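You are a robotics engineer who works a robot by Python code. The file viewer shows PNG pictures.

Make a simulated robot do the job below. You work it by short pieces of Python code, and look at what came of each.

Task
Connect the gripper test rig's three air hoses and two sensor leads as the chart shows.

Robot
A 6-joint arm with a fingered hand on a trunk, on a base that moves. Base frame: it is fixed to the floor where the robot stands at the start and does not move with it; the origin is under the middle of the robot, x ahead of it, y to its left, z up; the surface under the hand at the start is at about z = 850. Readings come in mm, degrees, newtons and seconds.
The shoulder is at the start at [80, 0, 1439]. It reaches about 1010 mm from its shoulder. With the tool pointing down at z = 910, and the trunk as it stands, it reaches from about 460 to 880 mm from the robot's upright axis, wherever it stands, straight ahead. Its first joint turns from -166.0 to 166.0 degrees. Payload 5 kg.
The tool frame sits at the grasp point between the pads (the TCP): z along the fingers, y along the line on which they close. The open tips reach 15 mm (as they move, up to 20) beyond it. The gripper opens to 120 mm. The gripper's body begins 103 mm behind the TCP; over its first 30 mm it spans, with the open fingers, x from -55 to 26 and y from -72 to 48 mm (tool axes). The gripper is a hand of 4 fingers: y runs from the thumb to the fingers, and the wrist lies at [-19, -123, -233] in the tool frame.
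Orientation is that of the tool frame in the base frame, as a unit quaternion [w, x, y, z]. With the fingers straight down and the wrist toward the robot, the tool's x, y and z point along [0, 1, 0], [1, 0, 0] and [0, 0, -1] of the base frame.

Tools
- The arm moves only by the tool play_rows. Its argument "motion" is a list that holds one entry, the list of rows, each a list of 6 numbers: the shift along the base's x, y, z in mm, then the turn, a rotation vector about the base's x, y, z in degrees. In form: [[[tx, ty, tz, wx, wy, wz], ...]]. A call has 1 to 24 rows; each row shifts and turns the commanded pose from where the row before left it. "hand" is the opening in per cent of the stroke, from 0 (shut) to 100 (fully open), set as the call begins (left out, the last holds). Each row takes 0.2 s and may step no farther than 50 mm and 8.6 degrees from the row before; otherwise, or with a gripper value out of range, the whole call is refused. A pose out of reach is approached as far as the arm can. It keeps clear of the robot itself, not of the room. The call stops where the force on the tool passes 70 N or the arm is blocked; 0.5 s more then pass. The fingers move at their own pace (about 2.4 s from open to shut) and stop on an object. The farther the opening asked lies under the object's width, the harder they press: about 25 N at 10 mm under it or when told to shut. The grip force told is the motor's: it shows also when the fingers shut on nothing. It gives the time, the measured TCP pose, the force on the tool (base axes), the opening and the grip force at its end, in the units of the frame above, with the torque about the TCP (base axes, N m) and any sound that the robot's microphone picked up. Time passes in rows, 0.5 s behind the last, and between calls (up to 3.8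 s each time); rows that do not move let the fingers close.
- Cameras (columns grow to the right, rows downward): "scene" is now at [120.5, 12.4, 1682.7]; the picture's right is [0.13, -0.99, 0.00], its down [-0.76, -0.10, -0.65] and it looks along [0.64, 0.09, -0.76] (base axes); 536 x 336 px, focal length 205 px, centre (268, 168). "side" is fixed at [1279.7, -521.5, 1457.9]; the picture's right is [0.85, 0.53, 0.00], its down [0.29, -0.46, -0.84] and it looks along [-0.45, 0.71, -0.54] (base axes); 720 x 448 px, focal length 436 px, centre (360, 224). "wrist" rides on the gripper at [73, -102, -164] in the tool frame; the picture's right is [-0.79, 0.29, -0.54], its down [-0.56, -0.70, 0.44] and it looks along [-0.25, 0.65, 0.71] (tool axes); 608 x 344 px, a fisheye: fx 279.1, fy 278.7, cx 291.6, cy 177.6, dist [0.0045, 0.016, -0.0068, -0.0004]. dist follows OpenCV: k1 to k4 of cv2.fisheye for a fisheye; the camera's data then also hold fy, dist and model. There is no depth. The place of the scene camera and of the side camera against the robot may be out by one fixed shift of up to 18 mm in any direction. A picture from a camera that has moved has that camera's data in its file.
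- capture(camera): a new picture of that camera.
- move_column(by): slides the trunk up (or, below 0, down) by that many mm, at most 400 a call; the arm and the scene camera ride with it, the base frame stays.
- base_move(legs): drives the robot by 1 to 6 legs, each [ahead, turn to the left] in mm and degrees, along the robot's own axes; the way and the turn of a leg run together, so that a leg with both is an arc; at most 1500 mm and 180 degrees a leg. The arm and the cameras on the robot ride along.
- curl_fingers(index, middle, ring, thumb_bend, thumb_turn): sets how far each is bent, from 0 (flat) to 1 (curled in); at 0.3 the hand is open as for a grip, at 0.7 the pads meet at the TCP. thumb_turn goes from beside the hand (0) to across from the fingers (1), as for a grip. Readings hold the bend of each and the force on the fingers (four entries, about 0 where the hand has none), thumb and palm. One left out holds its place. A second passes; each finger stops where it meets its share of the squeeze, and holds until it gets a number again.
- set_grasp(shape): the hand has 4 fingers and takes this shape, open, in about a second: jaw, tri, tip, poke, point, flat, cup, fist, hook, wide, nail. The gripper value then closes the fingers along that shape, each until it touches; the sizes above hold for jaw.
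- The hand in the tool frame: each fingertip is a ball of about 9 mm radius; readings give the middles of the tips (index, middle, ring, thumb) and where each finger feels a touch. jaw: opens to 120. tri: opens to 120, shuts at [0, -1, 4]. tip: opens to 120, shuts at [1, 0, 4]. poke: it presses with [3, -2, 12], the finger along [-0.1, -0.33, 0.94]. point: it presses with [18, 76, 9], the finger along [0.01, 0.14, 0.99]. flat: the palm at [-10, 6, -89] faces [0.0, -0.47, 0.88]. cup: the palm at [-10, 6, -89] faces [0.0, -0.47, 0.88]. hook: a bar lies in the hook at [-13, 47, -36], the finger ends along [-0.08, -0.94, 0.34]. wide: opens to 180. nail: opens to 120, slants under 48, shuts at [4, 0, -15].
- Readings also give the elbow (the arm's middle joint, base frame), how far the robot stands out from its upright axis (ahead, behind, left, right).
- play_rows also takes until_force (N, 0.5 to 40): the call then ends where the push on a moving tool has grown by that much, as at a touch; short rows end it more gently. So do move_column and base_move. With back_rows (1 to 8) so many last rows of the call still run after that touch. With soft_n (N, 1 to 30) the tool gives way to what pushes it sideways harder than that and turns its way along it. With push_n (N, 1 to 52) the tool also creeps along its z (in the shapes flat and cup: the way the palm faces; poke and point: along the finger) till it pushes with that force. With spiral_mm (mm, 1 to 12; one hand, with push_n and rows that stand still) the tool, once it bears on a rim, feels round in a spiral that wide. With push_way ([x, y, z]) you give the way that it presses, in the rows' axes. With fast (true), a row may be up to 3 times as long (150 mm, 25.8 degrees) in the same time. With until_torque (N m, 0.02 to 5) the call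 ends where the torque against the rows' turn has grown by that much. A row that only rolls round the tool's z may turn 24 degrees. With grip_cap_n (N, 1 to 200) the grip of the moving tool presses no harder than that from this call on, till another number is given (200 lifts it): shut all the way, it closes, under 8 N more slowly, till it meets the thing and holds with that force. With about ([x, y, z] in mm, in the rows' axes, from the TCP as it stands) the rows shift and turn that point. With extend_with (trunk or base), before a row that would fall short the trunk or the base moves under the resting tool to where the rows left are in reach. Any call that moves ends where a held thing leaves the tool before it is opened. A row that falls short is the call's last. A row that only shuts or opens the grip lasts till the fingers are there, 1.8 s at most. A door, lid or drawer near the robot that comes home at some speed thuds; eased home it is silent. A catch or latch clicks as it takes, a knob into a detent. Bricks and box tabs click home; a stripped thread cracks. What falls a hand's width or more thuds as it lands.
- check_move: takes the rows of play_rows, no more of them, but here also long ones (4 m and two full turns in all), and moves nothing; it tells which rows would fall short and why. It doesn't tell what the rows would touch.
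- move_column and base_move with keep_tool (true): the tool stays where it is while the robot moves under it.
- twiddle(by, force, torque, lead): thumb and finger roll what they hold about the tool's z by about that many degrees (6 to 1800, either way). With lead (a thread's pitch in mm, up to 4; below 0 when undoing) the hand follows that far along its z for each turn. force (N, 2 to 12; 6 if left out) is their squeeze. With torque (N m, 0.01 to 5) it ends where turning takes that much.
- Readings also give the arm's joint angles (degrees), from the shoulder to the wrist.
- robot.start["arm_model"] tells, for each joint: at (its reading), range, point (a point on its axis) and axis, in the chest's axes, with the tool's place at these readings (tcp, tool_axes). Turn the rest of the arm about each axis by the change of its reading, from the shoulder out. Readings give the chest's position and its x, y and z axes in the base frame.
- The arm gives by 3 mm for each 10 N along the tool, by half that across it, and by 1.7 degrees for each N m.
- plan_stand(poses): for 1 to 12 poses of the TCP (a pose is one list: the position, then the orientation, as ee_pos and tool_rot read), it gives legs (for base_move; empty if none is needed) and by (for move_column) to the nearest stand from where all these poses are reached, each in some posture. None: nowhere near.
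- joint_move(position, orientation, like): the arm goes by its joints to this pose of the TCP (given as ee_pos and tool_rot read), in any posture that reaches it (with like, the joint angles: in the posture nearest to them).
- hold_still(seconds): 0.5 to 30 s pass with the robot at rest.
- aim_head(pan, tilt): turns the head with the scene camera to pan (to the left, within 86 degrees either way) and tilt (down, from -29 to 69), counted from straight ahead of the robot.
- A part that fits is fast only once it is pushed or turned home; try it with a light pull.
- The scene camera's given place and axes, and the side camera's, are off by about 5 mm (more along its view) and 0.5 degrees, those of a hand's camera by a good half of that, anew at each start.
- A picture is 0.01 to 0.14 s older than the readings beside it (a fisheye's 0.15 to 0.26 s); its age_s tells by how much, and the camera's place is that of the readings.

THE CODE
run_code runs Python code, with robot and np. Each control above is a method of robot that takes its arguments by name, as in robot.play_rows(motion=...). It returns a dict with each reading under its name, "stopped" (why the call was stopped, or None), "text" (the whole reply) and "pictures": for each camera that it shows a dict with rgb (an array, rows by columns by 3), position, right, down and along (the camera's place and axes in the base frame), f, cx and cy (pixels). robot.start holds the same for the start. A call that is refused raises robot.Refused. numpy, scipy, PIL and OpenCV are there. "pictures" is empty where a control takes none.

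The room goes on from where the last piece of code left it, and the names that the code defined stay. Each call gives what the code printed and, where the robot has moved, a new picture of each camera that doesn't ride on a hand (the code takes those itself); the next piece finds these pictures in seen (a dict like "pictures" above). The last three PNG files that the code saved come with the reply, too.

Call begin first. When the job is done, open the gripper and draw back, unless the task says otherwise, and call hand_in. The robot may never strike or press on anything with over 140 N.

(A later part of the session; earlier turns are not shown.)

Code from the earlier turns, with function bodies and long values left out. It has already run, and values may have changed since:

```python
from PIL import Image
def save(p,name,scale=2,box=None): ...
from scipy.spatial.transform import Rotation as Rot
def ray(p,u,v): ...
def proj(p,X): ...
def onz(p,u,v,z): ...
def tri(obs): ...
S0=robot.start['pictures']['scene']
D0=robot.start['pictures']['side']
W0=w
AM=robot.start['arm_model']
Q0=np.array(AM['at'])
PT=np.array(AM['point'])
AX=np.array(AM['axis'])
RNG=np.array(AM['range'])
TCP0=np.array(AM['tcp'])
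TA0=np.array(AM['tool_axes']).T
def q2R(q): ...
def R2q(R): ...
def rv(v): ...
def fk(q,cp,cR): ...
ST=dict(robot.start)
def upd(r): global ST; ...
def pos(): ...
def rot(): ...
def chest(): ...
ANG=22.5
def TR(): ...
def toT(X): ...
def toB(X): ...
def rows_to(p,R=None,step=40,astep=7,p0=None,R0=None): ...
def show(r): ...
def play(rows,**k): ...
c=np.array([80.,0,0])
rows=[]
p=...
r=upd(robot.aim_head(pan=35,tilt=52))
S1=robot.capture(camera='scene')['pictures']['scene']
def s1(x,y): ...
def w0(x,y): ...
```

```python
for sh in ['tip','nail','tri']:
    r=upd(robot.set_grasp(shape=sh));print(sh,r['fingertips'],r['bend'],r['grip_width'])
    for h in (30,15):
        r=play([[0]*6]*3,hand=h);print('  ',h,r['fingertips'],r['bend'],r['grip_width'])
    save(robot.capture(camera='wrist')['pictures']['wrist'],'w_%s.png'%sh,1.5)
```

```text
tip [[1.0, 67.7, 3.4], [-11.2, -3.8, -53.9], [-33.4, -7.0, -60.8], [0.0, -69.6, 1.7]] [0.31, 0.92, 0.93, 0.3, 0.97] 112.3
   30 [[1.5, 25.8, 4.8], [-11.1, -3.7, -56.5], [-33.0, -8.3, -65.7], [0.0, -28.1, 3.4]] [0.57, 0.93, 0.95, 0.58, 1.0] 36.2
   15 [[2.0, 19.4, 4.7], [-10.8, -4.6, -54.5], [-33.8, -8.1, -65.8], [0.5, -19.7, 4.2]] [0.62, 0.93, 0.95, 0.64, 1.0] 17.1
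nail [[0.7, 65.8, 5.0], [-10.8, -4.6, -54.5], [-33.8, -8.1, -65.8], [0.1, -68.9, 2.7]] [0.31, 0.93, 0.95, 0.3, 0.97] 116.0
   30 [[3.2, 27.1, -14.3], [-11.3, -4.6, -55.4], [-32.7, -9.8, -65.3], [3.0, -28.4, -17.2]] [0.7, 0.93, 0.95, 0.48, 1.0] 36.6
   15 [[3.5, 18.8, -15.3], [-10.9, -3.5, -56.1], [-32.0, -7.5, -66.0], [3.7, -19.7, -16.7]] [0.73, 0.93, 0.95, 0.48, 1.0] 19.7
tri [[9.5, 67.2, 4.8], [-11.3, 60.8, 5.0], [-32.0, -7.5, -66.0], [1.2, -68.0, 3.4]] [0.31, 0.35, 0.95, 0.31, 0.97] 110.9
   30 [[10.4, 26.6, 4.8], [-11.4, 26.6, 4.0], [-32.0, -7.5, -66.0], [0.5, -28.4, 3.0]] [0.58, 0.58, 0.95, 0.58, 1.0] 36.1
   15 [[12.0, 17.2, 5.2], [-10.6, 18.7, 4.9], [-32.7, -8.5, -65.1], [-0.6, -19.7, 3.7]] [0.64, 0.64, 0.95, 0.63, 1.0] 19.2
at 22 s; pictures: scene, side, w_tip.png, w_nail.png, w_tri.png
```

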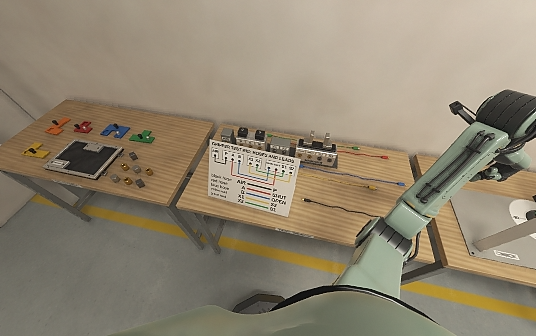

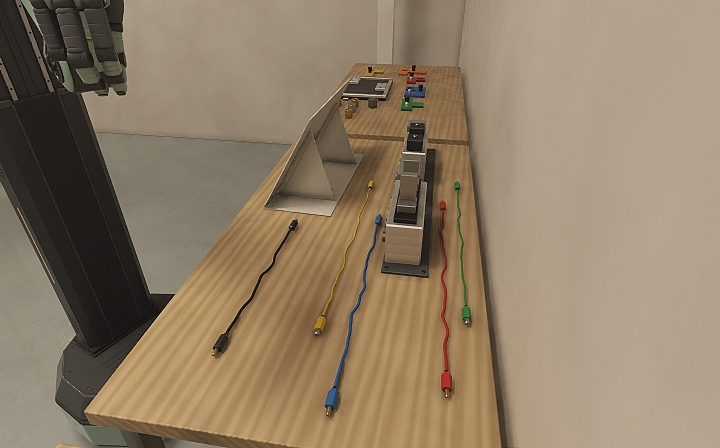

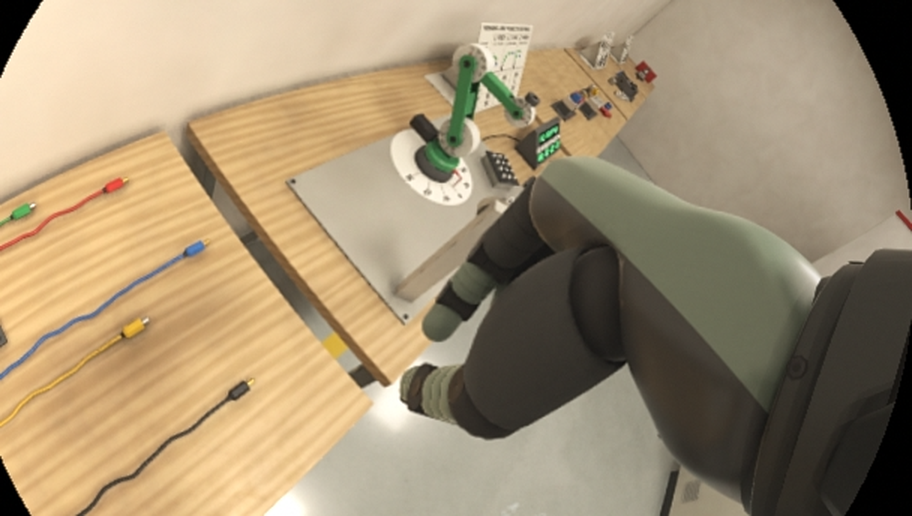

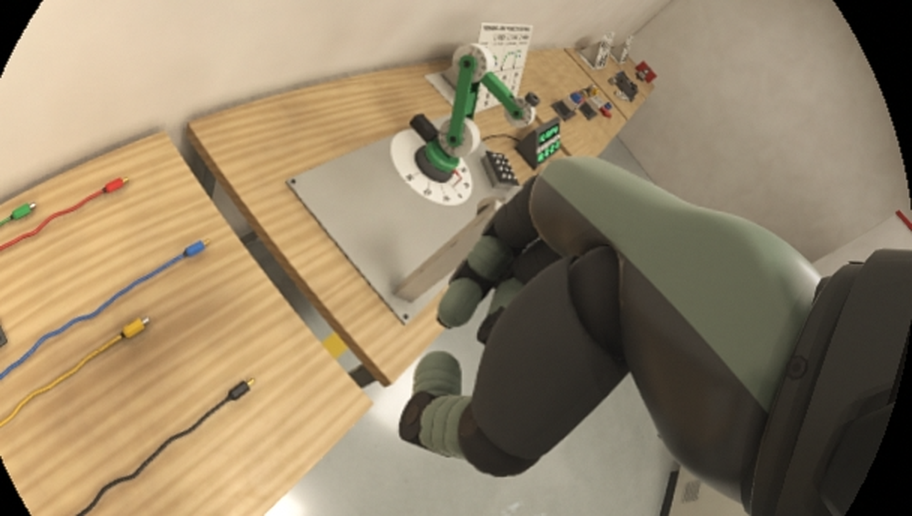

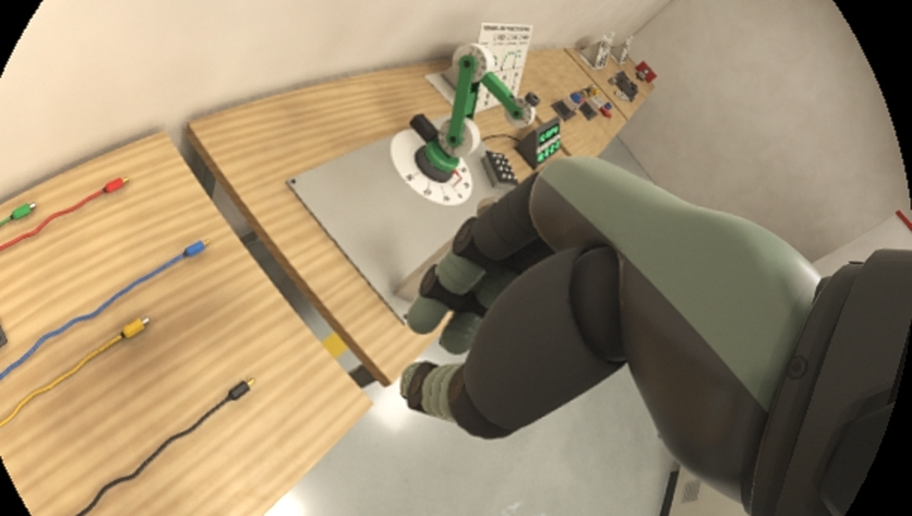

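```python
from scipy.optimize import least_squares
ACT=[0,1,3,4,5,6]
def ik(p,R,cp,cR,q0):
    q=np.array(q0,float)
    for it in range(60):
        P,Rr,pts=fk(q,cp,cR)
        e=np.r_[p-P,300*Rot.from_matrix(R@Rr.T).as_rotvec()]
        if np.linalg.norm(e)<0.05: break
        J=np.zeros((6,6));Racc=cR.copy();k=0
        for i in range(7):
            if i==2: continue
            a=Racc@(AX[i]/np.linalg.norm(AX[i]))
            J[:3,k]=np.cross(a,P-pts[i]);J[3:,k]=300*a;k+=1
            Racc=Racc@rv(AX[i]/np.linalg.norm(AX[i])*(q[i]-Q0[i]))
        dq=np.degrees(np.linalg.solve(J.T@J+25*np.eye(6),J.T@e))
        m=np.abs(dq).max()
        if m>15: dq*=15/m
        q[ACT]+=dq;q[3]=max(q[3],2)
    return q,np.linalg.norm(e)
def lim(q): 
    return min(min(q[i]-RNG[i,0],RNG[i,1]-q[i]) for i in ACT)
def sdbox(P,lo,hi):
    d=np.maximum(np.array(lo)-P,P-np.array(hi));return np.linalg.norm(np.maximum(d,0),axis=1)+np.minimum(d.max(1),0)
CH=np.array([[548,850],[702,1112],[706,1060],[700,850]],float)
def sdchart(P):
    q=P[:,[0,2]];d=np.full(len(P),1e9);ins=np.ones(len(P),bool)
    poly=np.array([[548,850],[703,1114],[712,850]],float)
    for i in range(3):
        a,b=poly[i],poly[(i+1)%3];t=np.clip((q-a)@(b-a)/((b-a)@(b-a)),0,1)
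        d=np.minimum(d,np.linalg.norm(q-a-t[:,None]*(b-a),axis=1))
        ins&=((b-a)[0]*(q-a)[:,1]-(b-a)[1]*(q-a)[:,0])<0
    d=np.where(ins,-d,d);dv=np.maximum(-10-P[:,1],P[:,1]-420)
    return np.hypot(np.maximum(d,0),np.maximum(dv,0))+np.minimum(np.maximum(d,dv),0)
WALL=1135
def spheres(q,cp,cR):
    P,R,pts=fk(q,cp,cR);S=[]
    def cap(a,b,r,n,name):
        for t in np.linspace(0,1,n): S.append((a+(b-a)*t,r,name))
    cap(pts[1],pts[3],62,8,'upper');cap(pts[3],pts[4],55,3,'elbow');cap(pts[4],pts[5],50,7,'fore')
    cap(pts[5],P+R@[-19,-55,-140],55,4,'wrist')
    cap(P+R@[-15,-45,-110],P+R@[-15,10,-105],44,3,'palm')
    cap(P+R@[73,-102,-164],P+R@[60,-115,-190],28,2,'cam')
    return S
def clear(q,cp,cR):
    S=spheres(q,cp,cR);P=toT(np.array([s[0] for s in S]));r=np.array([s[1] for s in S])
    D={'chart':sdchart(P)-r,'wall':WALL-P[:,0]-r,'table':sdbox(P,[490,-2000,800],[1140,2000,850])-r,
       'rig':np.minimum.reduce([sdbox(P,[900,-205,850],[990,480,965]),sdbox(P,[915,215,850],[965,370,1000]),sdbox(P,[925,-135,850],[975,-25,1055])])-r,
       'next':sdbox(P,[490,-1500,850],[1140,-760,1300])-r}
    return {k:(int(d.min()),S[d.argmin()][2]) for k,d in D.items()}
def Rt(yaw,pitch=0,roll=0):
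    # tool x heading (table frame, 0 = into the wall); pitch about tool y, roll about the plug axis
    R=np.array([[1,0,0],[0,-1,0],[0,0,-1.]])
    return TR()@rv([0,0,yaw])@rv([roll,0,0])@rv([0,pitch,0])@R
def stand(u,v,h,z): return toB([u,v,z]),TR()@rv([0,0,h])
def best(pT,R,st):
    out=[]
    for q0 in ([0,45,0,60,0,-80,0],[0,45,0,60,0,-80,90],[0,45,0,60,0,-80,-90],[0,45,0,60,0,-80,170],[0,45,0,60,0,-80,-170]):
        q,e=ik(toB(pT),R,*st,q0)
        if e<1:
            for i in (4,6): q[i]=(q[i]+180)%360-180
            out.append(q)
    if not out: return None
    return max(out,key=lim)
for stn in [(200,300,0,1555),(250,300,0,1555),(200,100,0,1555),(250,100,0,1555),(250,0,0,1555),(200,100,0,1500)]:
    print(stn)
    for v in (438,293,148,3,-162):
        for u in (845,885):
            q=best([u,v,912],Rt(0),stand(*stn))
            print('  ',u,v,None if q is None else (q.round().astype(int).tolist(),clear(q,*stand(*stn))))
```

```text
(200, 300, 0, 1555)
   845 438 ([-26, 38, 0, 39, -33, -94, 118], {'chart': (51, 'fore'), 'wall': (189, 'cam'), 'table': (123, 'palm'), 'rig': (43, 'palm'), 'next': (1048, 'upper')})
   885 438 None
   845 293 ([-12, 28, 0, 58, -36, -93, 102], {'chart': (-8, 'fore'), 'wall': (189, 'cam'), 'table': (123, 'palm'), 'rig': (42, 'palm'), 'next': (998, 'palm')})
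   885 293 ([-11, 36, 0, 43, -36, -88, 106], {'chart': (12, 'fore'), 'wall': (149, 'cam'), 'table': (123, 'palm'), 'rig': (4, 'palm'), 'next': (998, 'palm')})
   845 148 ([3, 25, 0, 61, -37, -85, 90], {'chart': (-11, 'fore'), 'wall': (189, 'cam'), 'table': (123, 'palm'), 'rig': (43, 'palm'), 'next': (854, 'palm')})
   885 148 ([3, 34, 0, 47, -37, -81, 93], {'chart': (6, 'fore'), 'wall': (148, 'cam'), 'table': (123, 'palm'), 'rig': (10, 'palm'), 'next': (854, 'palm')})
   845 3 ([18, 30, 0, 53, -37, -74, 80], {'chart': (-3, 'fore'), 'wall': (189, 'cam'), 'table': (123, 'palm'), 'rig': (43, 'palm'), 'next': (709, 'palm')})
   885 3 ([17, 40, 0, 35, -38, -68, 86], {'chart': (22, 'fore'), 'wall': (149, 'cam'), 'table': (123, 'palm'), 'rig': (13, 'palm'), 'next': (709, 'palm')})
   845 -162 None
   885 -162 None
(250, 300, 0, 1555)
   845 438 ([-28, 28, 0, 57, -33, -102, 116], {'chart': (33, 'fore'), 'wall': (189, 'cam'), 'table': (123, 'palm'), 'rig': (43, 'palm'), 'next': (1039, 'upper')})
   885 438 ([-26, 36, 0, 43, -33, -96, 117], {'chart': (39, 'fore'), 'wall': (149, 'cam'), 'table': (123, 'palm'), 'rig': (16, 'palm'), 'next': (1039, 'upper')})
   845 293 ([-13, 19, 0, 71, -36, -98, 100], {'chart': (-17, 'fore'), 'wall': (189, 'cam'), 'table': (123, 'palm'), 'rig': (42, 'palm'), 'next': (998, 'palm')})
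   885 293 ([-12, 26, 0, 61, -36, -94, 102], {'chart': (-7, 'fore'), 'wall': (149, 'cam'), 'table': (123, 'palm'), 'rig': (4, 'palm'), 'next': (998, 'palm')})
   845 148 ([3, 17, 0, 74, -37, -89, 87], {'chart': (-20, 'fore'), 'wall': (189, 'cam'), 'table': (123, 'palm'), 'rig': (43, 'palm'), 'next': (854, 'palm')})
   885 148 ([3, 24, 0, 64, -37, -86, 89], {'chart': (-11, 'fore'), 'wall': (149, 'cam'), 'table': (123, 'palm'), 'rig': (10, 'palm'), 'next': (854, 'palm')})
   845 3 ([19, 22, 0, 67, -36, -77, 75], {'chart': (-13, 'fore'), 'wall': (189, 'cam'), 'table': (123, 'palm'), 'rig': (43, 'palm'), 'next': (709, 'palm')})
   885 3 ([18, 29, 0, 56, -36, -75, 79], {'chart': (-1, 'fore'), 'wall': (149, 'cam'), 'table': (123, 'palm'), 'rig': (13, 'palm'), 'next': (709, 'palm')})
   845 -162 ([34, 37, 0, 41, -35, -60, 69], {'chart': (12, 'fore'), 'wall': (189, 'cam'), 'table': (123, 'palm'), 'rig': (-5, 'cam'), 'next': (544, 'palm')})
   885 -162 None
(200, 100, 0, 1555)
   845 438 None
   885 438 None
   845 293 None
   885 293 None
   845 148 ([-17, 30, 0, 53, -35, -95, 108], {'chart': (-3, 'fore'), 'wall': (188, 'cam'), 'table': (123, 'palm'), 'rig': (43, 'palm'), 'next': (842, 'upper')})
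   885 148 ([-16, 40, 0, 36, -35, -88, 112], {'chart': (22, 'fore'), 'wall': (149, 'cam'), 'table': (123, 'palm'), 'rig': (10, 'palm'), 'next': (846, 'upper')})
   845 3 ([-3, 25, 0, 61, -37, -89, 94], {'chart': (-11, 'fore'), 'wall': (189, 'cam'), 'table': (123, 'palm'), 'rig': (43, 'palm'), 'next': (708, 'palm')})
   885 3 ([-3, 33, 0, 47, -37, -84, 98], {'chart': (6, 'fore'), 'wall': (149, 'cam'), 'table': (123, 'palm'), 'rig': (13, 'palm'), 'next': (708, 'palm')})
   845 -162 ([14, 29, 0, 56, -37, -77, 82], {'chart': (-6, 'fore'), 'wall': (189, 'cam'), 'table': (123, 'palm'), 'rig': (-5, 'cam'), 'next': (544, 'palm')})
   885 -162 ([13, 37, 0, 40, -38, -72, 87], {'chart': (15, 'fore'), 'wall': (149, 'cam'), 'table': (123, 'palm'), 'rig': (-6, 'cam'), 'next': (544, 'palm')})
(250, 100, 0, 1555)
   845 438 None
   885 438 None
   845 293 ([-33, 34, 0, 47, -31, -101, 122], {'chart': (6, 'fore'), 'wall': (188, 'cam'), 'table': (123, 'palm'), 'rig': (42, 'palm'), 'next': (849, 'upper')})
   885 293 ([-31, 45, 0, 26, -31, -92, 125], {'chart': (39, 'fore'), 'wall': (149, 'cam'), 'table': (123, 'palm'), 'rig': (4, 'palm'), 'next': (849, 'upper')})
   845 148 ([-19, 22, 0, 67, -35, -100, 106], {'chart': (-14, 'fore'), 'wall': (189, 'cam'), 'table': (123, 'palm'), 'rig': (43, 'palm'), 'next': (833, 'upper')})
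   885 148 ([-18, 28, 0, 56, -35, -96, 107], {'chart': (-1, 'fore'), 'wall': (148, 'cam'), 'table': (123, 'palm'), 'rig': (10, 'palm'), 'next': (836, 'upper')})
   845 3 ([-3, 17, 0, 74, -37, -93, 92], {'chart': (-20, 'fore'), 'wall': (188, 'cam'), 'table': (123, 'palm'), 'rig': (43, 'palm'), 'next': (709, 'palm')})
   885 3 ([-3, 24, 0, 64, -37, -90, 94], {'chart': (-11, 'fore'), 'wall': (149, 'cam'), 'table': (123, 'palm'), 'rig': (13, 'palm'), 'next': (708, 'palm')})
   845 -162 ([16, 20, 0, 70, -36, -80, 78], {'chart': (-16, 'fore'), 'wall': (189, 'cam'), 'table': (123, 'palm'), 'rig': (-5, 'cam'), 'next': (544, 'palm')})
   885 -162 ([15, 27, 0, 59, -37, -78, 81], {'chart': (-5, 'fore'), 'wall': (149, 'cam'), 'table': (123, 'palm'), 'rig': (-6, 'cam'), 'next': (544, 'palm')})
(250, 0, 0, 1555)
   845 438 None
   885 438 None
   845 293 None
   885 293 None
   845 148 ([-29, 29, 0, 55, -33, -102, 117], {'chart': (-2, 'fore'), 'wall': (189, 'cam'), 'table': (123, 'palm'), 'rig': (43, 'palm'), 'next': (751, 'upper')})
   885 148 ([-27, 37, 0, 41, -33, -96, 119], {'chart': (18, 'fore'), 'wall': (149, 'cam'), 'table': (123, 'palm'), 'rig': (10, 'palm'), 'next': (753, 'upper')})
   845 3 ([-14, 19, 0, 71, -36, -99, 102], {'chart': (-17, 'fore'), 'wall': (189, 'cam'), 'table': (123, 'palm'), 'rig': (43, 'palm'), 'next': (708, 'palm')})
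   885 3 ([-13, 26, 0, 60, -36, -95, 103], {'chart': (-6, 'fore'), 'wall': (149, 'cam'), 'table': (123, 'palm'), 'rig': (13, 'palm'), 'next': (708, 'palm')})
   845 -162 ([4, 17, 0, 74, -37, -88, 86], {'chart': (-14, 'fore'), 'wall': (189, 'cam'), 'table': (123, 'palm'), 'rig': (-5, 'cam'), 'next': (543, 'palm')})
   885 -162 ([4, 24, 0, 64, -37, -86, 88], {'chart': (-7, 'fore'), 'wall': (149, 'cam'), 'table': (123, 'palm'), 'rig': (-6, 'cam'), 'next': (544, 'palm')})
(200, 100, 0, 1500)
   845 438 None
   885 438 None
   845 293 ([-30, 41, 0, 43, -32, -103, 118], {'chart': (-2, 'fore'), 'wall': (189, 'cam'), 'table': (123, 'palm'), 'rig': (42, 'palm'), 'next': (845, 'upper')})
   885 293 None
   845 148 ([-17, 29, 0, 65, -36, -103, 102], {'chart': (-23, 'fore'), 'wall': (189, 'cam'), 'table': (123, 'palm'), 'rig': (43, 'palm'), 'next': (835, 'upper')})
   885 148 ([-16, 36, 0, 52, -36, -98, 104], {'chart': (-11, 'fore'), 'wall': (149, 'cam'), 'table': (123, 'palm'), 'rig': (10, 'palm'), 'next': (837, 'upper')})
   845 3 ([-3, 25, 0, 72, -37, -97, 88], {'chart': (-30, 'fore'), 'wall': (189, 'cam'), 'table': (123, 'palm'), 'rig': (43, 'palm'), 'next': (709, 'palm')})
   885 3 ([-3, 31, 0, 60, -37, -93, 91], {'chart': (-22, 'fore'), 'wall': (149, 'cam'), 'table': (123, 'palm'), 'rig': (13, 'palm'), 'next': (709, 'palm')})
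   845 -162 ([14, 27, 0, 67, -36, -85, 76], {'chart': (-25, 'fore'), 'wall': (189, 'cam'), 'table': (123, 'palm'), 'rig': (-5, 'cam'), 'next': (544, 'palm')})
   885 -162 ([13, 34, 0, 55, -36, -82, 80], {'chart': (-15, 'fore'), 'wall': (149, 'cam'), 'table': (123, 'palm'), 'rig': (-6, 'cam'), 'next': (544, 'palm')})
at 22 s; pictures: none, as the robot has not moved
```

```python
from PIL import ImageDraw
def overlay(p,q,cp,cR,name,scale=2,box=None):
    im=Image.fromarray(p['rgb']);im=im.resize((im.width*scale,im.height*scale),Image.LANCZOS);d=ImageDraw.Draw(im)
    for c,r,n in spheres(q,cp,cR):
        z=(c-p['position'])@p['along']
        if z<50: continue
        uv=(proj(p,c)+.5)*scale;rr=p['f']*r/z*scale
        d.ellipse([uv[0]-rr,uv[1]-rr,uv[0]+rr,uv[1]+rr],outline=(255,0,0))
    if box: im=im.crop([b*scale for b in box])
    im.save(name)
s=robot.start
overlay(D0,s['joint angles'],np.array(s['chest position']),np.array(s['chest axes']).T,'o1.png',3,(0,0,400,230))
overlay(S0,s['joint angles'],np.array(s['chest position']),np.array(s['chest axes']).T,'o2.png',3,(80,40,330,300))
for roll in (15,25):
  for stn in [(180,350,0,1555),(180,100,0,1555),(200,-150,0,1555)]:
    print(roll,stn)
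    for v in (438,348,293,238,148,93,3,-162):
        o=[]
        for u in (845,885):
            q=best([u,v,912],Rt(0,0,roll),stand(*stn))
            o.append(None if q is None else (int(q[3]),int(lim(q)),clear(q,*stand(*stn))['chart'][0],clear(q,*stand(*stn))['rig']))
        print('  ',v,o)
print(toT((Rt(0,0,25)@[-19,-123,-233])))
```

```text
15 (180, 350, 0, 1555)
   438 [(54, 23, 29, (39, 'palm')), (37, 30, 46, (10, 'palm'))]
   348 [(59, 24, 8, (39, 'palm')), (44, 30, 27, (2, 'palm'))]
   293 [(60, 26, 7, (39, 'palm')), (45, 31, 25, (2, 'palm'))]
   238 [(59, 28, 8, (39, 'palm')), (44, 34, 26, (4, 'palm'))]
   148 [(54, 33, 13, (39, 'palm')), (37, 35, 36, (10, 'palm'))]
   93 [(48, 37, 18, (39, 'palm')), (26, 24, 52, (10, 'palm'))]
   3 [(28, 26, 39, (39, 'palm')), None]
   -162 [None, None]
15 (180, 100, 0, 1555)
   438 [None, None]
   348 [(16, 14, 52, (39, 'palm')), None]
   293 [(39, 26, 28, (39, 'palm')), None]
   238 [(48, 23, 18, (39, 'palm')), (26, 24, 51, (4, 'palm'))]
   148 [(57, 23, 10, (39, 'palm')), (41, 30, 31, (10, 'palm'))]
   93 [(59, 24, 8, (39, 'palm')), (44, 30, 26, (10, 'palm'))]
   3 [(60, 27, 8, (39, 'palm')), (45, 33, 26, (10, 'palm'))]
   -162 [(47, 38, 36, (14, 'cam')), (24, 22, 64, (5, 'wrist'))]
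15 (200, -150, 0, 1555)
   438 [None, None]
   348 [None, None]
   293 [None, None]
   238 [None, None]
   148 [None, None]
   93 [(36, 25, 31, (39, 'palm')), None]
   3 [(54, 20, 14, (39, 'palm')), (37, 28, 38, (10, 'palm'))]
   -162 [(65, 22, 66, (14, 'cam')), (53, 27, 75, (5, 'wrist'))]
25 (180, 350, 0, 1555)
   438 [(59, 24, 15, (35, 'palm')), (43, 30, 33, (3, 'palm'))]
   348 [(61, 24, 11, (35, 'palm')), (47, 30, 28, (1, 'palm'))]
   293 [(61, 26, 12, (35, 'palm')), (46, 32, 28, (1, 'palm'))]
   238 [(59, 28, 14, (35, 'palm')), (44, 34, 32, (4, 'palm'))]
   148 [(51, 33, 21, (35, 'palm')), (32, 30, 48, (4, 'palm'))]
   93 [(42, 37, 29, (35, 'palm')), None]
   3 [None, None]
   -162 [None, None]
25 (180, 100, 0, 1555)
   438 [None, None]
   348 [(39, 29, 33, (35, 'palm')), None]
   293 [(49, 26, 23, (35, 'palm')), (27, 25, 55, (1, 'palm'))]
   238 [(55, 24, 17, (35, 'palm')), (38, 32, 39, (4, 'palm'))]
   148 [(60, 24, 12, (35, 'palm')), (46, 30, 29, (4, 'palm'))]
   93 [(61, 24, 11, (35, 'palm')), (47, 30, 28, (4, 'palm'))]
   3 [(59, 27, 13, (35, 'palm')), (45, 33, 31, (4, 'palm'))]
   -162 [(41, 38, 66, (21, 'cam')), None]
25 (200, -150, 0, 1555)
   438 [None, None]
   348 [None, None]
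   293 [None, None]
   238 [None, None]
   148 [(36, 30, 37, (35, 'palm')), None]
   93 [(48, 25, 24, (35, 'palm')), (27, 25, 55, (4, 'palm'))]
   3 [(60, 22, 14, (35, 'palm')), (46, 28, 32, (4, 'palm'))]
   -162 [(67, 22, 100, (21, 'cam')), (55, 27, 105, (5, 'palm'))]
[-19.    13.01 263.15]
at 22 s; pictures: o1.png, o2.png
```

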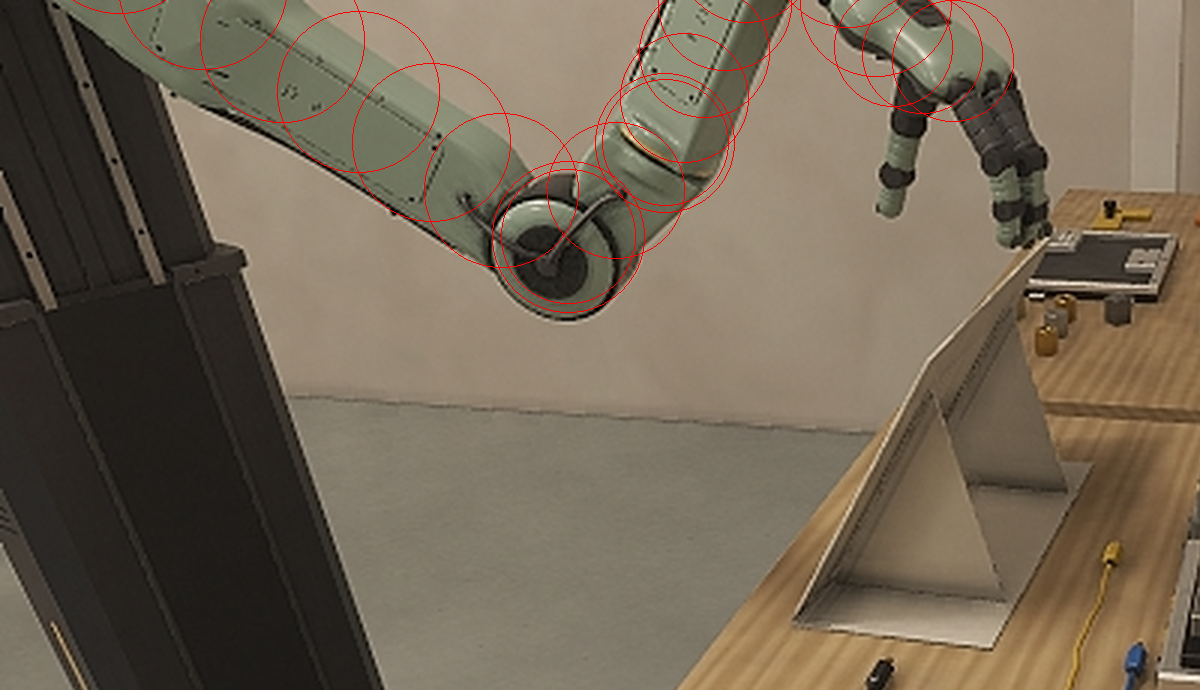

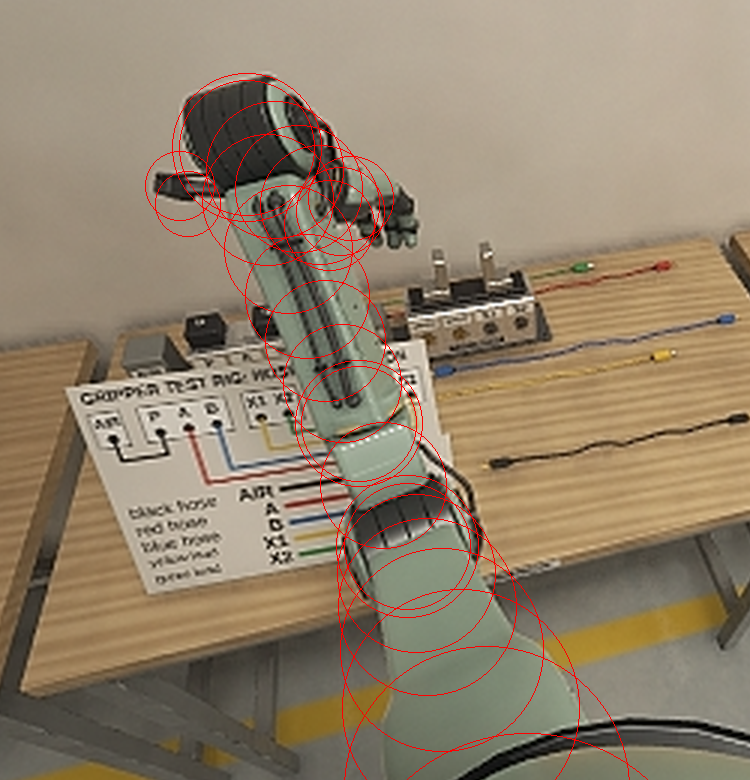

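```python
def base(): 
    x,y,h=ST['robot x, y, heading'];t=toT([x,y,0]);return np.array([t[0],t[1],h-ANG])
r=upd(robot.move_column(by=18));show(r)
r=upd(robot.base_move(legs=[[0,22.2],[200,0]]));show(r);print(base(),r['stands out'],r['trunk travel left (down, up)'],r['chest position'])
r=upd(robot.aim_head(pan=0,tilt=52))
def path_check(wps,verbose=True,q=None,st=None,n=8):
    st=chest() if st is None else st
    q=np.array(ST['joint angles']) if q is None else q
    p0,R0,_=fk(q,*st);worst={};ml=999;me=0
    for pT,R in wps:
        p=toB(pT);w=Rot.from_matrix(R@R0.T).as_rotvec()
        for t in np.linspace(0,1,n+1)[1:]:
            q,e=ik(p0+(p-p0)*t,Rot.from_rotvec(w*t).as_matrix()@R0,*st,q)
            ml=min(ml,lim(q));me=max(me,e)
            for k,v in clear(q,*st).items():
                if k not in worst or v[0]<worst[k][0]: worst[k]=v
        p0,R0=p,R
        if verbose: print('  wp',np.round(pT),'q',q.round().astype(int).tolist(),'lim',round(ml,1),'err',round(me,1),worst)
    return ml>1 and me<1 and min(v[0] for v in worst.values())>-1
path_check([([840,-250,1150],Rt(60,0,-10)),([850,-150,1080],Rt(70,0,0)),([850,0,1080],Rt(70,0,0)),([850,200,1100],Rt(70,0,0)),([850,330,1100],Rt(70,0,0))])
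```

```text
stop: None | T [ 566.17 -447.96 1332.9 ] F [-0.14  0.71  0.3 ] tq [0.01 0.02 0.  ] w 19.2 0.1 q [12.9, 45.3, 0.0, 102.7, -22.4, -114.4, 19.6] t 23.3
stop: None | T [ 892.4  -198.95 1332.8 ] F [-0.43 -0.25  0.7 ] tq [-0.01  0.    0.02] w 19.2 0.1 q [13.0, 45.5, 0.0, 102.5, -22.3, -114.8, 19.5] t 26.9
[201.    -2.62   0.  ] [745.0, 296.0, 338.0, 338.0] [-835.0, 5.0] [185.1, 75.1, 1556.0]
  wp [ 840 -250 1150] q [24, 17, 0, 111, -4, -81, 5] lim 3.3 err 0.0 {'chart': (157, 'upper'), 'wall': (210, 'palm'), 'table': (273, 'upper'), 'rig': (211, 'palm'), 'next': (457, 'palm')}
  wp [ 850 -150 1080] q [15, 16, 0, 104, -3, -83, 4] lim 3.3 err 0.0 {'chart': (127, 'cam'), 'wall': (210, 'palm'), 'table': (269, 'upper'), 'rig': (107, 'palm'), 'next': (457, 'palm')}
  wp [ 850    0 1080] q [-3, 14, 0, 107, -14, -87, 20] lim 3.3 err 0.0 {'chart': (81, 'palm'), 'wall': (210, 'palm'), 'table': (266, 'upper'), 'rig': (103, 'palm'), 'next': (457, 'palm')}
  wp [ 850  200 1100] q [-27, 22, 0, 99, -26, -93, 39] lim 3.3 err 0.0 {'chart': (81, 'palm'), 'wall': (210, 'palm'), 'table': (266, 'upper'), 'rig': (103, 'palm'), 'next': (457, 'palm')}
  wp [ 850  330 1100] q [-39, 31, 0, 83, -31, -92, 51] lim 3.3 err 0.0 {'chart': (81, 'palm'), 'wall': (210, 'palm'), 'table': (266, 'upper'), 'rig': (103, 'palm'), 'next': (457, 'palm')}
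at 28 s; pictures: scene, side
```

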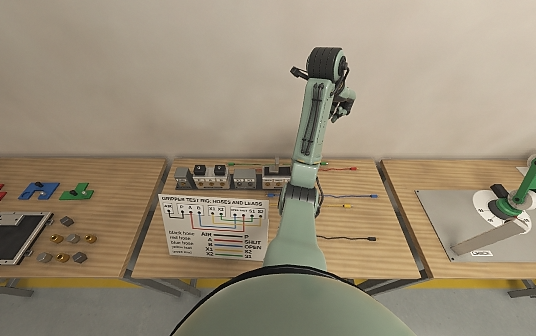

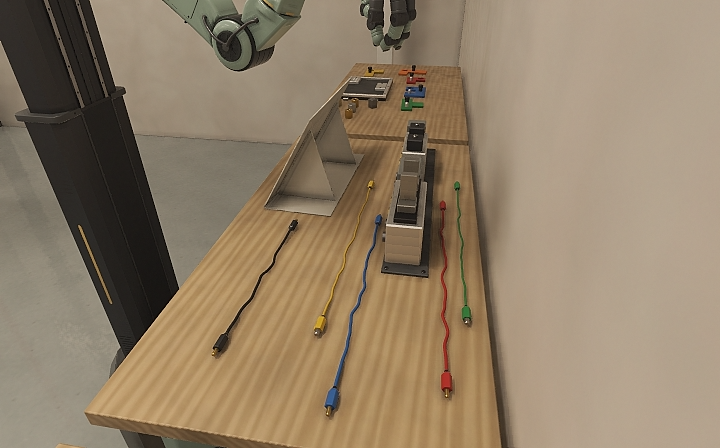

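```python
def go(pT,R=None,step=35,astep=6,force=False,quiet=False,**k):
    R=rot() if R is None else R
    if not path_check([(np.array(pT,float),R)],verbose=False) and not force:
        path_check([(np.array(pT,float),R)]);raise Exception('path not clear')
    rows=rows_to(toB(pT),R,step,astep)
    while rows:
        r=play(rows[:24],**k);rows=rows[24:]
        if r['stopped']: show(r);raise Exception('stopped')
    if not quiet: show(r)
    return r
SH={}
def snap(name,scale=2,box=None,sv=True):
    r=upd(robot.hold_still(seconds=0.5))
    p=robot.capture(camera='wrist')['pictures']['wrist'];p['tp']=pos();p['tR']=rot();SH[name]=p
    if sv: save(p,name+'.png',scale,box)
    return p
go([840,-250,1150],Rt(60,0,-10))
go([830,-170,1050],Rt(70));snap('a1')
go([850,0,1050],Rt(70));snap('a2')
go([850,170,1070],Rt(70));snap('a3')
```

```text
stop: None | T [ 839.84 -249.27 1150.5 ] F [-0.6 -0.4 -0.5] tq [-0.02  0.03 -0.02] w 19.2 0.1 q [24.1, 17.4, 0.0, 110.8, -4.2, -81.3, 4.4] t 30.1
   > joints allow a turn about the tool's z of: [80.0, -100.0]
stop: None | T [ 830.58 -170.75 1050.8 ] F [-0.05  0.13  0.9 ] tq [-0.03 -0.01  0.03] w 19.2 0.0 q [18.5, 13.1, 0.0, 103.0, -1.0, -79.0, 1.0] t 31.3
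   > joints allow a turn about the tool's z of: [90.0, -120.0]
stop: None | T [ 849.82   -1.75 1045.9 ] F [ 0.42 -0.82  1.3 ] tq [ 0.03 -0.    0.  ] w 19.2 0.1 q [-3.2, 12.4, 0.0, 103.3, -13.9, -81.2, 20.9] t 33.2
   > joints allow a turn about the tool's z of: [80.0, -140.0]
stop: None | T [ 849.53  170.8  1072.4 ] F [-0.32 -0.52  0.1 ] tq [-0.01  0.01  0.  ] w 19.2 0.0 q [-23.8, 18.9, 0.0, 98.5, -24.6, -88.9, 37.8] t 35.2
   > joints allow a turn about the tool's z of: [60.0, -180.0]
at 36 s; pictures: scene, side, a1.png, a2.png, a3.png
```

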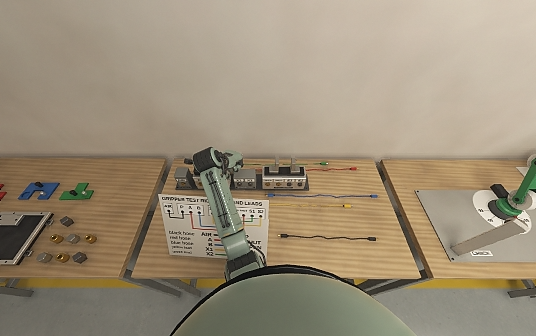

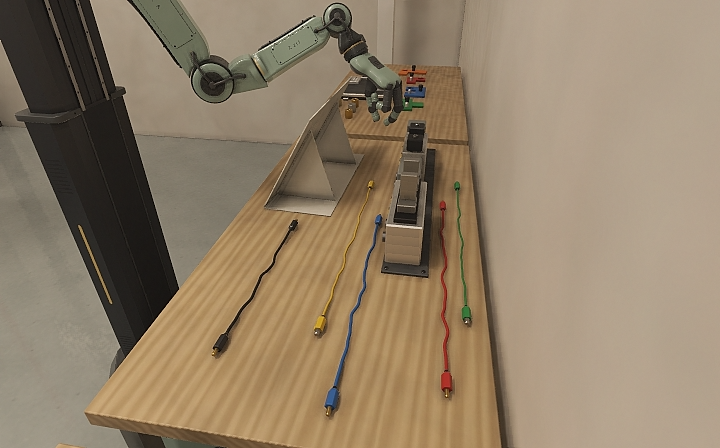

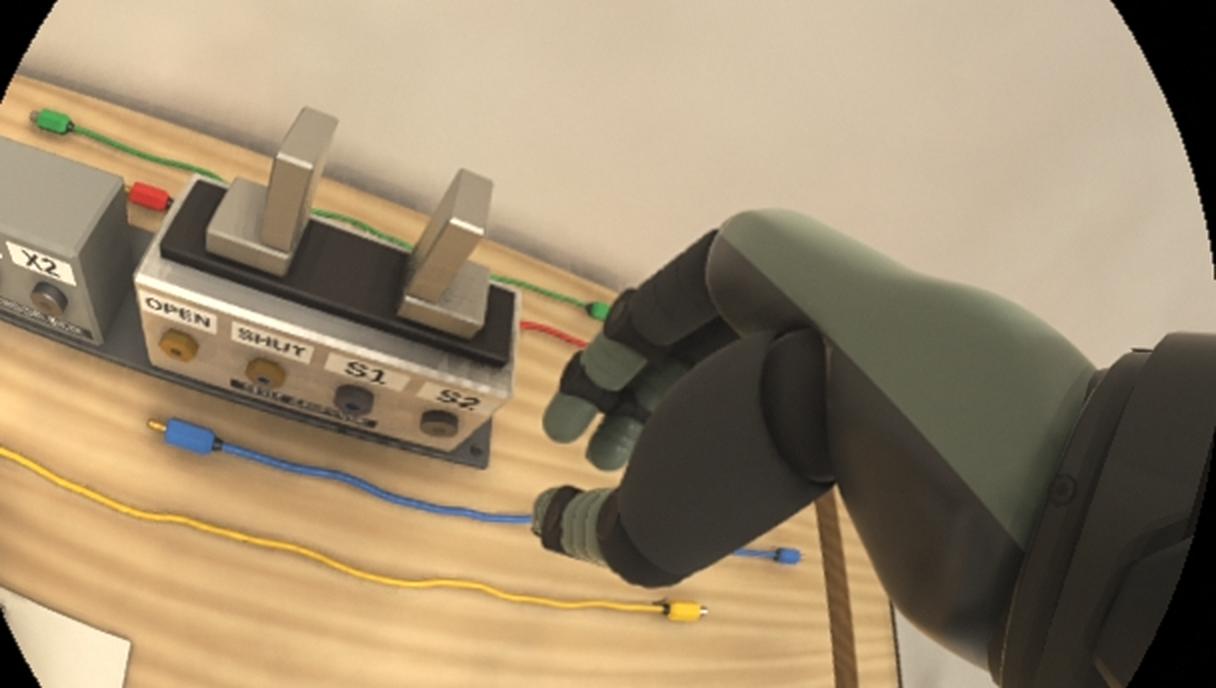

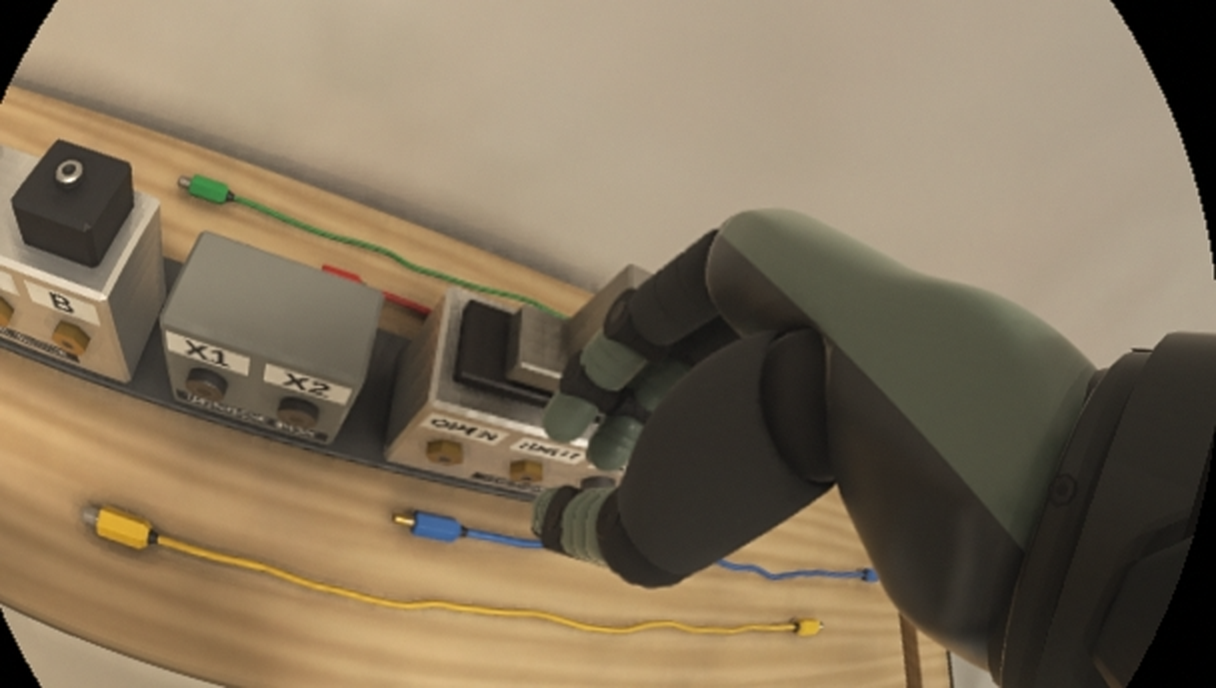

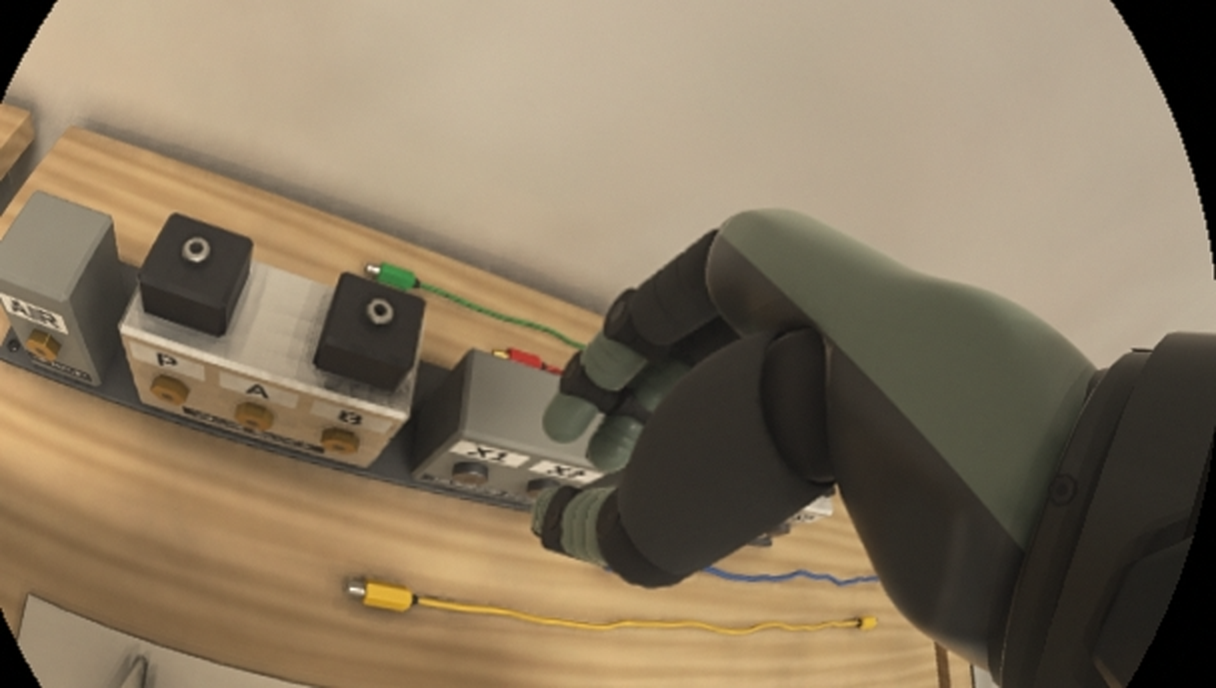

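```python
print(toT(pos()),ST['trunk travel left (down, up)'])
go([835,290,1040],Rt(62,0,8));snap('a4');print(toT(pos()),ST['trunk travel left (down, up)'])
go([820,300,1020],Rt(25,0,10));snap('a5');print(toT(pos()),ST['trunk travel left (down, up)'])
go([820,130,1010],Rt(25,0,10));snap('a6');print(toT(pos()),ST['trunk travel left (down, up)'])
```

```text
[ 849.61  170.99 1072.3 ] [-835.0, 5.0]
stop: None | T [ 837.45  290.86 1039.6 ] F [0.01 0.54 0.3 ] tq [-0.04 -0.04  0.  ] w 19.2 0.0 q [-34.3, 29.0, 0.0, 79.2, -25.7, -93.5, 57.1] t 36.9
   > joints allow a turn about the tool's z of: [60.0, -140.0]
[ 836.1   289.69 1038.9 ] [-835.0, 5.0]
stop: None | T [ 820.55  302.84 1022.1 ] F [ 0.   0.  -0.1] tq [-0.04  0.01  0.01] w 19.2 0.0 q [-37.3, 35.8, 0.0, 64.5, -27.6, -104.8, 96.6] t 39.1
   > joints allow a turn about the tool's z of: [40.0, -190.0]
[ 820.44  302.56 1022.1 ] [-835.0, 5.0]
stop: None | T [ 819.54  129.75 1009.3 ] F [ 0.54 -0.01  0.1 ] tq [-0.01 -0.02  0.01] w 19.2 0.1 q [-21.9, 22.1, 0.0, 85.8, -27.7, -104.4, 78.9] t 41.2
   > joints allow a turn about the tool's z of: [20.0, -210.0]
[ 819.42  129.48 1009.4 ] [-835.0, 5.0]
at 42 s; pictures: scene, side, a4.png, a5.png, a6.png
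```

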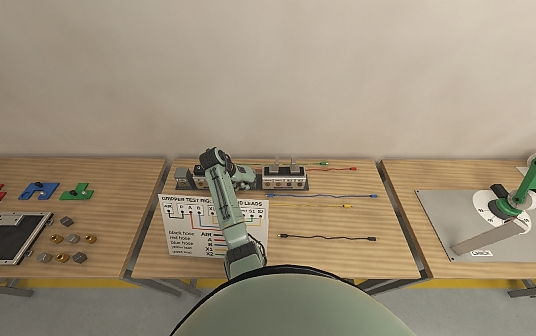

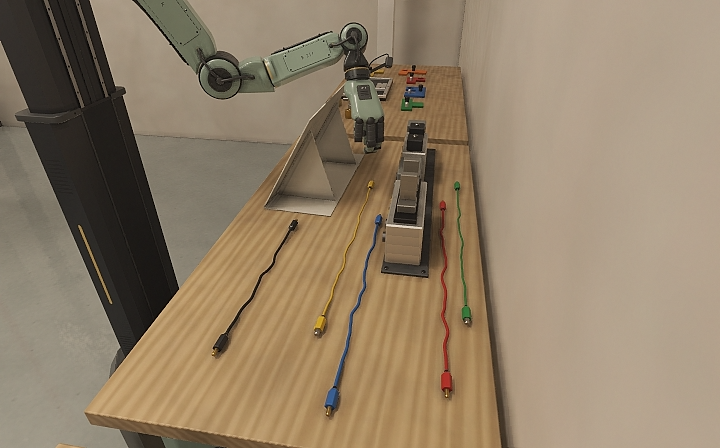

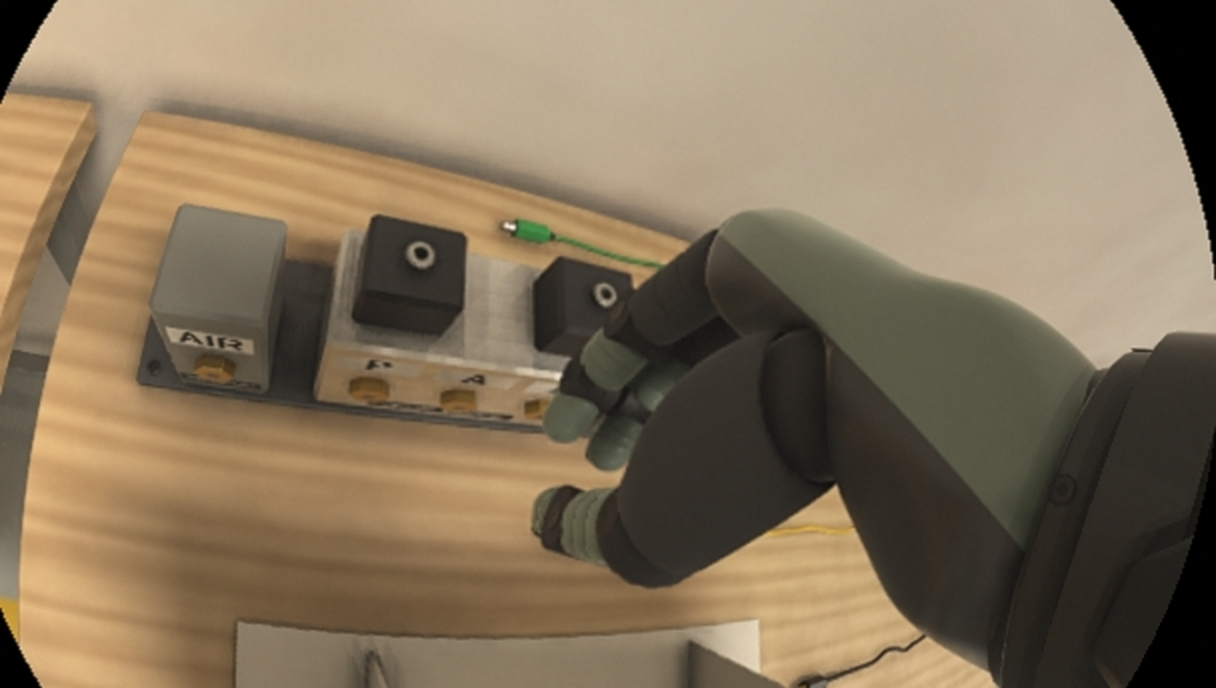

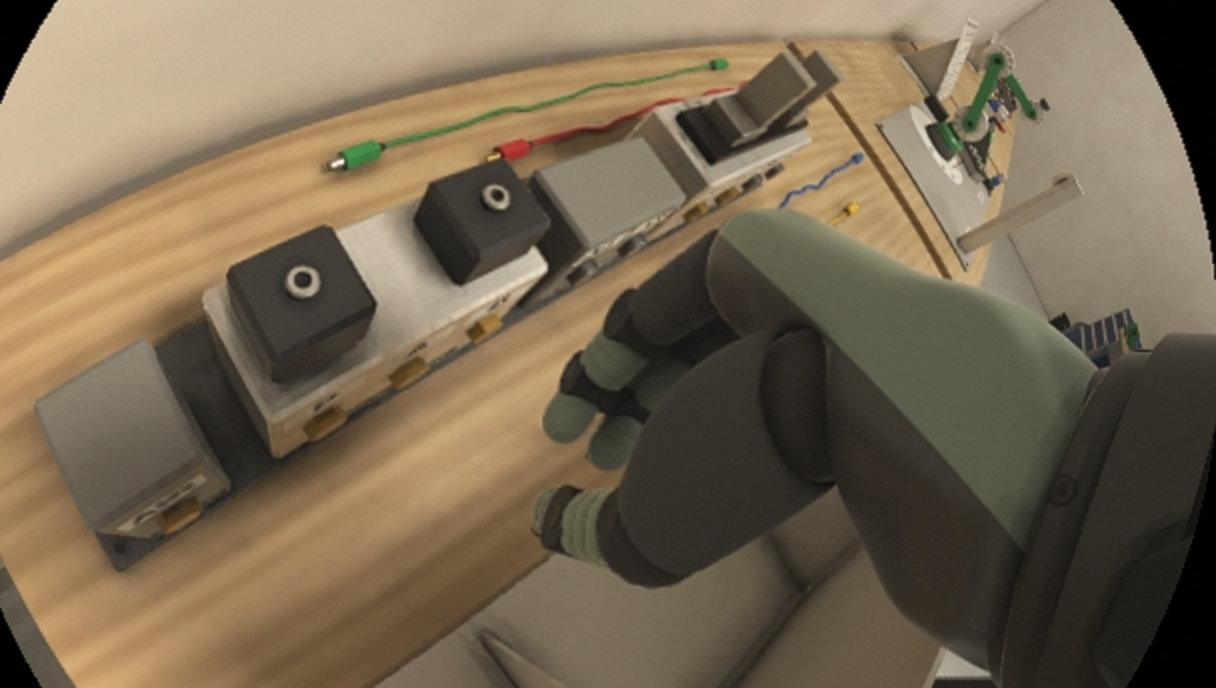

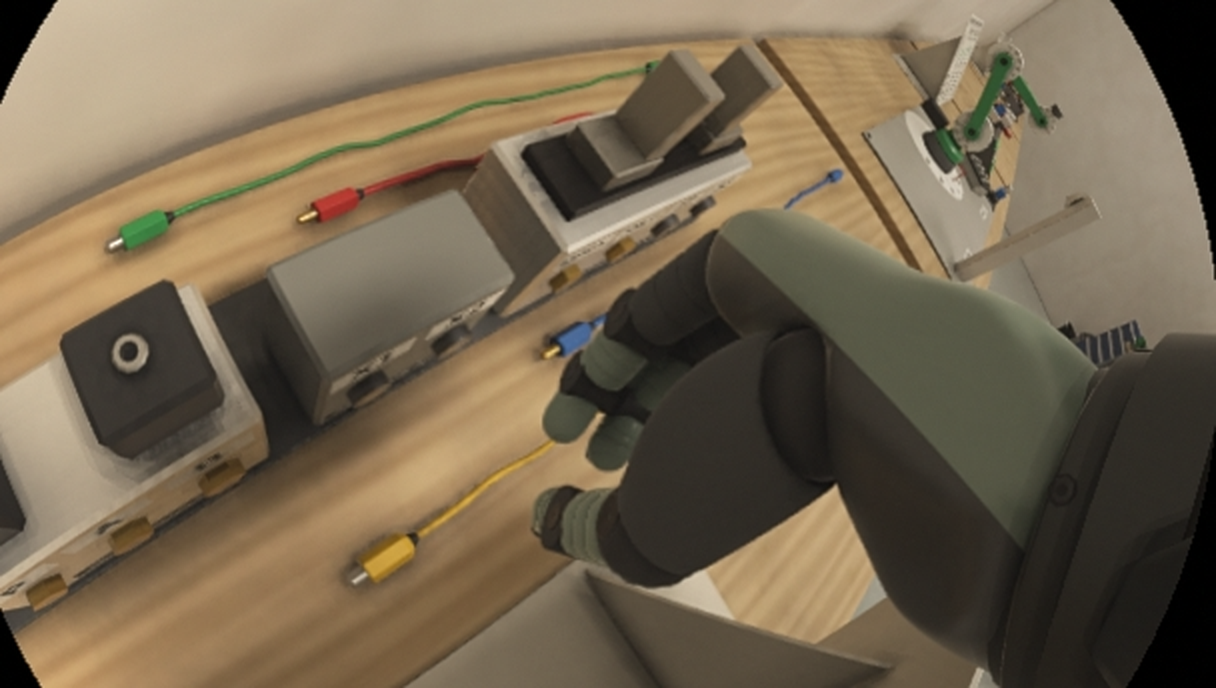

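```python
go([820,-120,1010],Rt(25,0,10))
go([790,-150,950],Rt(25,0,0));snap('a7');print(toT(pos()))
go([810,-200,930],Rt(75,0,-10));snap('a8');print(toT(pos()))
go([815,-130,930],Rt(100,0,-5));snap('a9');print(toT(pos()))
```

```text
stop: None | T [ 818.34 -122.17 1011.2 ] F [-0.66 -0.81 -0.1 ] tq [ 0.02 -0.04  0.02] w 19.2 0.0 q [6.6, 17.4, 0.0, 93.1, -22.5, -95.3, 53.1] t 43.8
   > joints allow a turn about the tool's z of: [40.0, -170.0]
stop: None | T [ 792.48 -147.5   950.5 ] F [ 0.27  0.65 -0.9 ] tq [-0.03  0.03 -0.01] w 19.2 0.1 q [5.4, 9.2, 0.0, 91.0, -31.9, -80.7, 59.1] t 44.7
   > joints allow a turn about the tool's z of: [120.0, -200.0]
[ 792.46 -147.27  950.2 ]
stop: None | T [ 808.57 -203.52  929.6 ] F [ 0.55 -0.23 -0.4 ] tq [-0.02 -0.01 -0.02] w 19.2 0.0 q [25.9, 3.7, 0.0, 90.2, 10.9, -47.6, -15.1] t 47.6
   > joints allow a turn about the tool's z of: [170.0, -160.0]
[ 808.6  -203.42  929.5 ]
stop: None | T [ 812.86 -128.88  929.5 ] F [ 0.52 -0.32 -0.4 ] tq [-0.01 -0.01  0.  ] w 19.2 0.1 q [23.2, 7.2, 0.0, 88.3, 24.9, -60.7, -38.9] t 49.5
   > joints allow a turn about the tool's z of: [190.0, -120.0]
[ 812.65 -129.12  929.4 ]
at 50 s; pictures: scene, side, a7.png, a8.png, a9.png
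```

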